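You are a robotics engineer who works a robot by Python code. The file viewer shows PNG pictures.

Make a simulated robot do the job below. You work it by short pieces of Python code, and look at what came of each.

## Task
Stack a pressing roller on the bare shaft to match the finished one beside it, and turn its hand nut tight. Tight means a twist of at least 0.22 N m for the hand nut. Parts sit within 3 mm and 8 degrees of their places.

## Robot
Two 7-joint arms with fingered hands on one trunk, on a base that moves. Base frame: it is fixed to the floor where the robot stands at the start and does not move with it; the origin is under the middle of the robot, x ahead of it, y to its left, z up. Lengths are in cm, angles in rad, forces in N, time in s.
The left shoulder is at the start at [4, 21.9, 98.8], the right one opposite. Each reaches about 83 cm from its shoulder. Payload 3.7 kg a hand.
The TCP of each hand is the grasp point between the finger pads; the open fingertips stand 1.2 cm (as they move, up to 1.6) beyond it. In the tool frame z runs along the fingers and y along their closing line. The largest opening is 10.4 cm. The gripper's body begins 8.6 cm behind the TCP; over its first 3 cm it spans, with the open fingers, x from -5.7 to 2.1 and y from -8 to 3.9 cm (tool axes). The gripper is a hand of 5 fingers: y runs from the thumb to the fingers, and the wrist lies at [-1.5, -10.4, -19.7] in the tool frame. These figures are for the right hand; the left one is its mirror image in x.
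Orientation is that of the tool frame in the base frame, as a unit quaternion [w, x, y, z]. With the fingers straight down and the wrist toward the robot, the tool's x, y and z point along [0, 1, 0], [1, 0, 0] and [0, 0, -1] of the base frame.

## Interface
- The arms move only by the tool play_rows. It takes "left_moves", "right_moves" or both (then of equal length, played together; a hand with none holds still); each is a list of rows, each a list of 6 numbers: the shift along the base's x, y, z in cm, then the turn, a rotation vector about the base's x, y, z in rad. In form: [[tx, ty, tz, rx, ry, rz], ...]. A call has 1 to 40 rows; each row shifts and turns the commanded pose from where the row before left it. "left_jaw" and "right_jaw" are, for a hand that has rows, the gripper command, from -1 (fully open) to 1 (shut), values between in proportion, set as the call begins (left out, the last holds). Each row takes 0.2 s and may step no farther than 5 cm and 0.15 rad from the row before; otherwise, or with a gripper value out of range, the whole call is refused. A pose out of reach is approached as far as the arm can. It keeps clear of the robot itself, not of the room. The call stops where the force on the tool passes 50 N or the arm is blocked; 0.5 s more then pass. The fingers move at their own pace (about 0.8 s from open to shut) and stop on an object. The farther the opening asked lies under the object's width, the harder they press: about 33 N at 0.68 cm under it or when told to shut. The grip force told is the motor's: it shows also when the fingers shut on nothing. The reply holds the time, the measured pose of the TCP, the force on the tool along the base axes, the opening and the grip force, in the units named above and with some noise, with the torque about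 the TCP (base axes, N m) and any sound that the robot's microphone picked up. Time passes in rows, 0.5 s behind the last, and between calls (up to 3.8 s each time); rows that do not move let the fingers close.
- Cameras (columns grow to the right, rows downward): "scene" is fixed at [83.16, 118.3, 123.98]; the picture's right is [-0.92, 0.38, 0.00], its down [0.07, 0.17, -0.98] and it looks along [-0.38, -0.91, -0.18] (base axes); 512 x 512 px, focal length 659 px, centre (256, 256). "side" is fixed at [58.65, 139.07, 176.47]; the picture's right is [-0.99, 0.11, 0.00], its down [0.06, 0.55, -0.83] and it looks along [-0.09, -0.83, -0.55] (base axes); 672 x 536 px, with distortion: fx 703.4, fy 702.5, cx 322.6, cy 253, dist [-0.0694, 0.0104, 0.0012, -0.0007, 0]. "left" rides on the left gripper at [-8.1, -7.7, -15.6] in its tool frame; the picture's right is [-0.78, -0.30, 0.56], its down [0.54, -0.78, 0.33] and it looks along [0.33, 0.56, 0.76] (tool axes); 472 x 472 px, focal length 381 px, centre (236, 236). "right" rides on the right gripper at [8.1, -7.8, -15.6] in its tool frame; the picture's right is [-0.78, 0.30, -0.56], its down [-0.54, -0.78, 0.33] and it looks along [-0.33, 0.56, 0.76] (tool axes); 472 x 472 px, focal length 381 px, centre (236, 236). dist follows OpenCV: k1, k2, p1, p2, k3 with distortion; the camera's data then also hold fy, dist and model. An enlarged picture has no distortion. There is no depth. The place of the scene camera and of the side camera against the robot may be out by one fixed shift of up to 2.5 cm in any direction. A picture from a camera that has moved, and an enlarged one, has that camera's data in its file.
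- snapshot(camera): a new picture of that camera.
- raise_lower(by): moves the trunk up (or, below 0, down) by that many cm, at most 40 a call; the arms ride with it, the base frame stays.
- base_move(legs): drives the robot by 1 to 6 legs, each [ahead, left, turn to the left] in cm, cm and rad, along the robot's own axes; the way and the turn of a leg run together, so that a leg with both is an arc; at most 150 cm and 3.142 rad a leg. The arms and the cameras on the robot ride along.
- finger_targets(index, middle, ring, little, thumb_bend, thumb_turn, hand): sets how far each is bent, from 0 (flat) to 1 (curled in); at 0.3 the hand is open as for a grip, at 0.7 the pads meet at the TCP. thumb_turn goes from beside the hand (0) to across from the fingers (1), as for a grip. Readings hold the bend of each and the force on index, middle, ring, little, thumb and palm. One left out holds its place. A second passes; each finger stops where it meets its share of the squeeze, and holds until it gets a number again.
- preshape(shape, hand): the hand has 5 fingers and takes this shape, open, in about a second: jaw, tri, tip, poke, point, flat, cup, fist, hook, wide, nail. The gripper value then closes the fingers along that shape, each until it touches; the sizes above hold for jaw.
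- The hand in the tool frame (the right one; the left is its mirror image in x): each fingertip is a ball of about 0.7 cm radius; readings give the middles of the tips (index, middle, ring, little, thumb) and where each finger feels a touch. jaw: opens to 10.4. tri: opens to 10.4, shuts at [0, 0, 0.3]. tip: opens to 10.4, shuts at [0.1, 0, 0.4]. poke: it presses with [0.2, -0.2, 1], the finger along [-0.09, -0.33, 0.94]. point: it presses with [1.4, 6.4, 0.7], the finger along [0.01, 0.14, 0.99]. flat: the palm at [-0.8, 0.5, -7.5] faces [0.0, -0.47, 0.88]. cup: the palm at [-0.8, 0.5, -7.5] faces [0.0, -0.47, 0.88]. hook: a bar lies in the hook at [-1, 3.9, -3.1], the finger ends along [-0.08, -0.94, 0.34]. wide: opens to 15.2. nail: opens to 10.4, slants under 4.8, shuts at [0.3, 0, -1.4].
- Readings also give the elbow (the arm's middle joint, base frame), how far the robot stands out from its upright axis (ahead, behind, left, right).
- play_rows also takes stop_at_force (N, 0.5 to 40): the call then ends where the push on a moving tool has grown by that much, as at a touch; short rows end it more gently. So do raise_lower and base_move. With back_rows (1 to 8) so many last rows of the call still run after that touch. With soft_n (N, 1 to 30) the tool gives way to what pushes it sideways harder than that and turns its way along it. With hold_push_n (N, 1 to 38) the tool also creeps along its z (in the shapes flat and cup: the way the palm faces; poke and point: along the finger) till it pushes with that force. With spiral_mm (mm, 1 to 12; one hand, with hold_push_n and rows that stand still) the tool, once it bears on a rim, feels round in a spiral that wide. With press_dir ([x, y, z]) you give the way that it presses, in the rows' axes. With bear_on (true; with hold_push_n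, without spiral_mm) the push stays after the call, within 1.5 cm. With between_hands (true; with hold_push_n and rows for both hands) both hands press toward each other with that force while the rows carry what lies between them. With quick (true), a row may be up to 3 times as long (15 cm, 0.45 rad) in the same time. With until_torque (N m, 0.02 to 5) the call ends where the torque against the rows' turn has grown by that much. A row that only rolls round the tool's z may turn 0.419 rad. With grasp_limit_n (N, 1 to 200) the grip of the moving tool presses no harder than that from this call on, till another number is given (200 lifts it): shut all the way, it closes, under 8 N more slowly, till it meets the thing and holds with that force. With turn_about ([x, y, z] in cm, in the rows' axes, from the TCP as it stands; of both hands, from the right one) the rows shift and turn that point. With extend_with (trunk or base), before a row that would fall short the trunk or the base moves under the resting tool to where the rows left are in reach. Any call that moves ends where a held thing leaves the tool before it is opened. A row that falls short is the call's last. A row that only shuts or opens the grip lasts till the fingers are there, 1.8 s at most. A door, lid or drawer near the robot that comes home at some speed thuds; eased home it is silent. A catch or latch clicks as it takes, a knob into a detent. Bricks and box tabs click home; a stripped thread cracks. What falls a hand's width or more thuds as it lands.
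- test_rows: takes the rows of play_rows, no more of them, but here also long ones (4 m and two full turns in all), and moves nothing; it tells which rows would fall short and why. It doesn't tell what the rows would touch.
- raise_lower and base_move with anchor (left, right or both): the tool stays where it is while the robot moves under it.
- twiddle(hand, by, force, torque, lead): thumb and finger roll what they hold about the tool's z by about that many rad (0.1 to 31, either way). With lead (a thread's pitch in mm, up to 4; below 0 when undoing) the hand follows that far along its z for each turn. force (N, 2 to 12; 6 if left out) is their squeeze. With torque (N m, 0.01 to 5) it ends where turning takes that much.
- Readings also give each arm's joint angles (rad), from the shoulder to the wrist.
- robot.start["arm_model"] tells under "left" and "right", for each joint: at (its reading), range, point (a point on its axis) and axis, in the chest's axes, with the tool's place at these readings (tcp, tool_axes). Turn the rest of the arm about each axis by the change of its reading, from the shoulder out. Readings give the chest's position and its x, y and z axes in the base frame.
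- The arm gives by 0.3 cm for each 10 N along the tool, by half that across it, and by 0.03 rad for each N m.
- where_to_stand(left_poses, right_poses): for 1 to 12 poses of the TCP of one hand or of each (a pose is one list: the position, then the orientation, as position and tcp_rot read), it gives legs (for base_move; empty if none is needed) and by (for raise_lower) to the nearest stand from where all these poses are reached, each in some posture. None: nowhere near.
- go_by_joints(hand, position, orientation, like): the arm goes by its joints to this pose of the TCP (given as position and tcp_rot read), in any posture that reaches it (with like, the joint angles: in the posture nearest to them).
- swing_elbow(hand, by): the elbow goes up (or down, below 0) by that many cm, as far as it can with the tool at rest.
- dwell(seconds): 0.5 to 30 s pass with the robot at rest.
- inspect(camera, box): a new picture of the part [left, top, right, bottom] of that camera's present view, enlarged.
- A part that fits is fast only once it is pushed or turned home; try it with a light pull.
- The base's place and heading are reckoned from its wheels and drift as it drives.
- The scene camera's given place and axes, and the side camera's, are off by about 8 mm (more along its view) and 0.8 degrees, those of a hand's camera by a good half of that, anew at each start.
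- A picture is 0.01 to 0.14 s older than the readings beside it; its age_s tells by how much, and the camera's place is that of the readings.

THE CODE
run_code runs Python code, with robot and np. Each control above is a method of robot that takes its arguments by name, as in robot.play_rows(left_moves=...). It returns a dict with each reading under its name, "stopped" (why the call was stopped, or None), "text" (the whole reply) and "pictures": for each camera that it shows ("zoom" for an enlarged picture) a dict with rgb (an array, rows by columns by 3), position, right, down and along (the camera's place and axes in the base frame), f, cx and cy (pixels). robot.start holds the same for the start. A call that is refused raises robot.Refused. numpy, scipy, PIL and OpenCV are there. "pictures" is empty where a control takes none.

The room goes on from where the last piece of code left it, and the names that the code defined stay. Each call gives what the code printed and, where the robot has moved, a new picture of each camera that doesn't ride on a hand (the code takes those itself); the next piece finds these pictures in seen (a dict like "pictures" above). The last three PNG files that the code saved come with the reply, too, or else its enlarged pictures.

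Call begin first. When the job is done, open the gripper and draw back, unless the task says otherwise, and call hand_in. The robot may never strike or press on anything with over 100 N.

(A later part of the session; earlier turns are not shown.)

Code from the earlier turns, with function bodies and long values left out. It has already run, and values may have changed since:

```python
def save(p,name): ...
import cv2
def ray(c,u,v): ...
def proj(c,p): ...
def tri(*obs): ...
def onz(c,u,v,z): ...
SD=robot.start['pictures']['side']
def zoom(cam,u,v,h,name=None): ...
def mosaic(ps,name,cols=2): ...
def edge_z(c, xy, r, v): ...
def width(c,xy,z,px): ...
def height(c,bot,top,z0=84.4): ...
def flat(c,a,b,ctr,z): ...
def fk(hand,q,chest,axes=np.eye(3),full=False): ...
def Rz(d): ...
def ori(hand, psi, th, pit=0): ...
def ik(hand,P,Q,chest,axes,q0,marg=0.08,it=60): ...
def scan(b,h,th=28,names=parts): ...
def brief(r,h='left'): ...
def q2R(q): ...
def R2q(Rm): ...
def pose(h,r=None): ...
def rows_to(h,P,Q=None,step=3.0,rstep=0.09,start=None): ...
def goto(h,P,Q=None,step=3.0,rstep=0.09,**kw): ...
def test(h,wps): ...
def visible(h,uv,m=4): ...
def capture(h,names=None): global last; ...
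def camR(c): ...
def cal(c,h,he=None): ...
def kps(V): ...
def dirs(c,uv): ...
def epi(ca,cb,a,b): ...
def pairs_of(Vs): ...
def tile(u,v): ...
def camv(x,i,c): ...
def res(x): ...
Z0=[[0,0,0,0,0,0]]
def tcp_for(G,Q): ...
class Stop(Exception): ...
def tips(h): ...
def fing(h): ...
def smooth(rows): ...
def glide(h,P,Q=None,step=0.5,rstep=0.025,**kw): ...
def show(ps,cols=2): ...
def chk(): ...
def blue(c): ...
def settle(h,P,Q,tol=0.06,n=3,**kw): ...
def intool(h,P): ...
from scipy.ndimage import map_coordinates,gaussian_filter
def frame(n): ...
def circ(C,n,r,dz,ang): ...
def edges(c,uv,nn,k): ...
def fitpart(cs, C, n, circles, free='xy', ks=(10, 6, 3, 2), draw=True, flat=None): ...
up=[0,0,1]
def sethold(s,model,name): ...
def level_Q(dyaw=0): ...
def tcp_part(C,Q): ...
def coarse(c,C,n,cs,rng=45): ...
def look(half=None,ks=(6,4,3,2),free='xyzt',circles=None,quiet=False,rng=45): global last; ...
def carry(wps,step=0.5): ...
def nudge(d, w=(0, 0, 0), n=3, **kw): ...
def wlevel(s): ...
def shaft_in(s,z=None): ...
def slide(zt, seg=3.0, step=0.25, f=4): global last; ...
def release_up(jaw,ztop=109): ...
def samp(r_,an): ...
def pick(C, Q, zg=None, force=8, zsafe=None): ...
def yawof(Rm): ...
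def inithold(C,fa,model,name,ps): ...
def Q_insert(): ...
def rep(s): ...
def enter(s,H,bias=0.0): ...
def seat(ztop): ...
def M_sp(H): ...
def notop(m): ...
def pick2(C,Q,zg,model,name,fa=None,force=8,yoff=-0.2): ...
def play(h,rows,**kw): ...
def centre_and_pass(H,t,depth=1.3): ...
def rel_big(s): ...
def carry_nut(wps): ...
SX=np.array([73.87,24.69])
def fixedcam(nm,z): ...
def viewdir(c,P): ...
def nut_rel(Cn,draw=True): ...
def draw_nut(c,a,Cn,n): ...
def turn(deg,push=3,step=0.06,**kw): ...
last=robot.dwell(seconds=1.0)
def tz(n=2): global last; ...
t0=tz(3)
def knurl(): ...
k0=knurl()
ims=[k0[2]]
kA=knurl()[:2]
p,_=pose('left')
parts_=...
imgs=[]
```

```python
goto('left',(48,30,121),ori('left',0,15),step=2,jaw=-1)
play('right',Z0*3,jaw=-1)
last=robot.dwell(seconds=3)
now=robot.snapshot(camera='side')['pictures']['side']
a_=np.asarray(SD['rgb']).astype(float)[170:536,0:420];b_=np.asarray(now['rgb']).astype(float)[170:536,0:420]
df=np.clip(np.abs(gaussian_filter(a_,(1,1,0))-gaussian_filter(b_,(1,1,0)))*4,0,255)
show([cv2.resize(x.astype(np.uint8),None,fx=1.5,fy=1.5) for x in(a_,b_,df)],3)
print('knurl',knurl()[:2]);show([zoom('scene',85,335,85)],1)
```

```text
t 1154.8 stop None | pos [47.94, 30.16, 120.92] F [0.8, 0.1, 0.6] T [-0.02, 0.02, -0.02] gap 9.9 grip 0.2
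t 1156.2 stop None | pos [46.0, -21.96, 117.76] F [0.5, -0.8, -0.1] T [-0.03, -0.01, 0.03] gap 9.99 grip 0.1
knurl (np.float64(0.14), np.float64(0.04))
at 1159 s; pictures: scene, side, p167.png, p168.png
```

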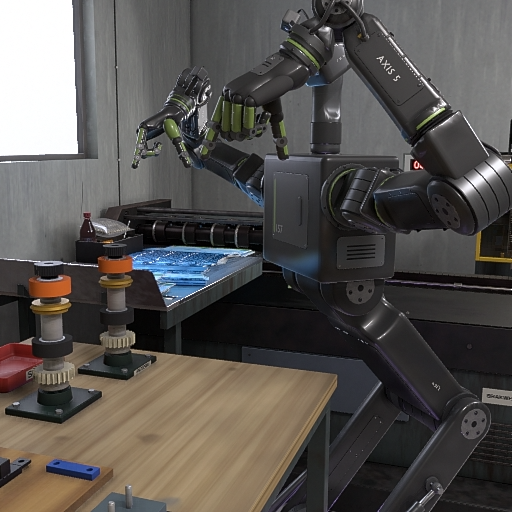

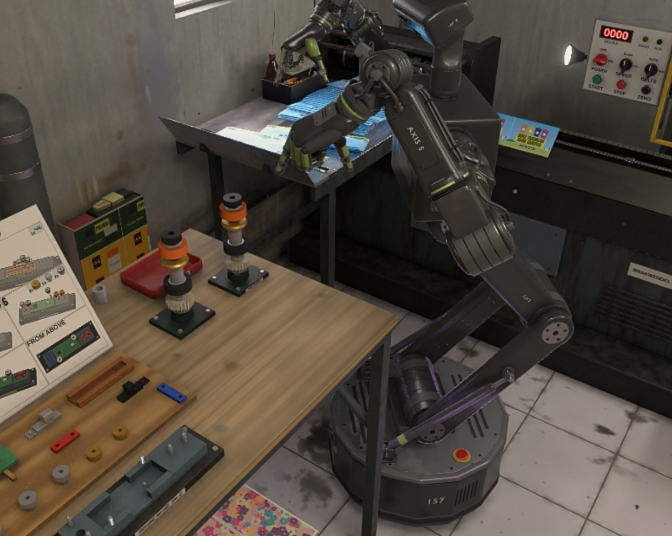

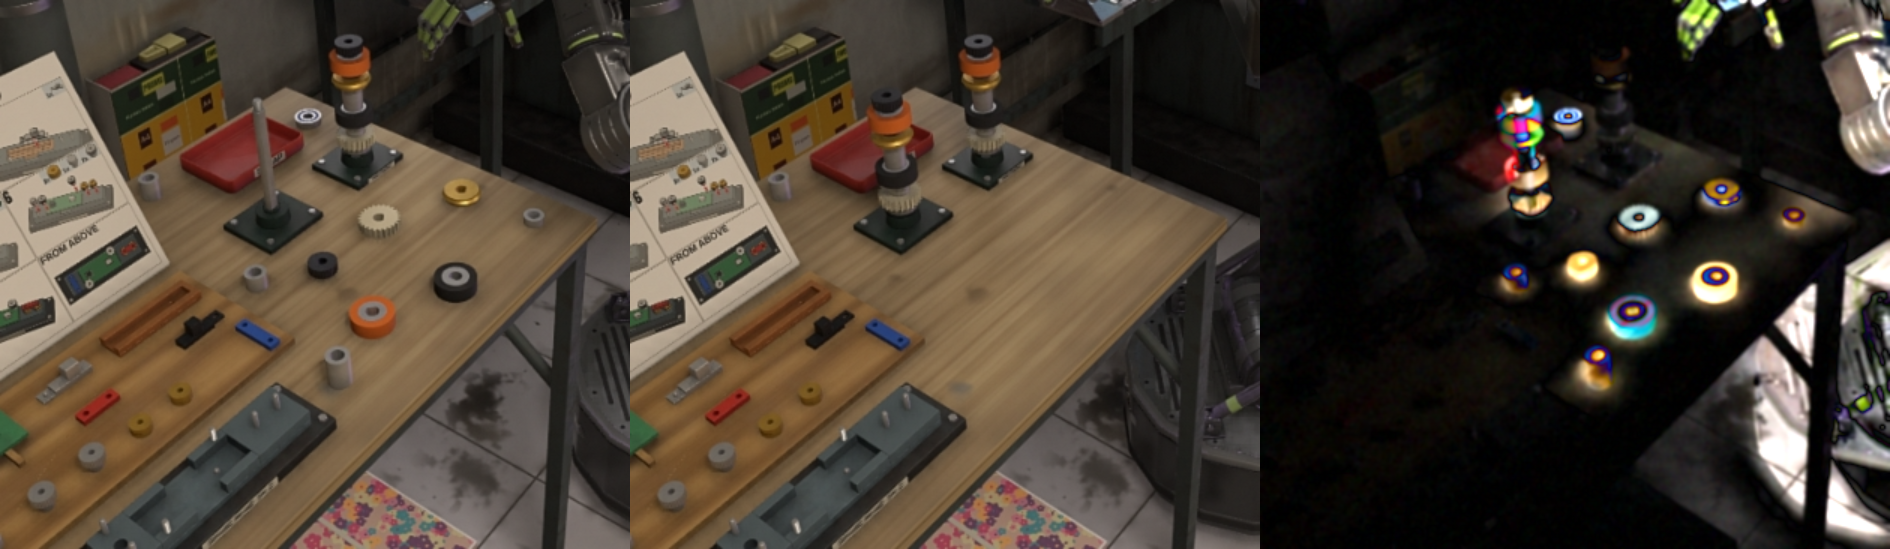

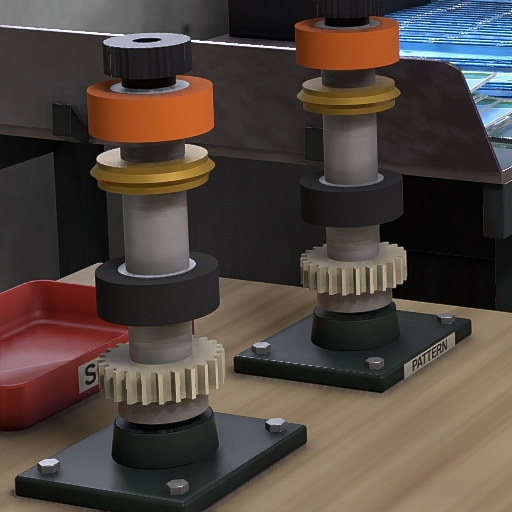

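Request:
hand_in()

```text
Handed in.
```

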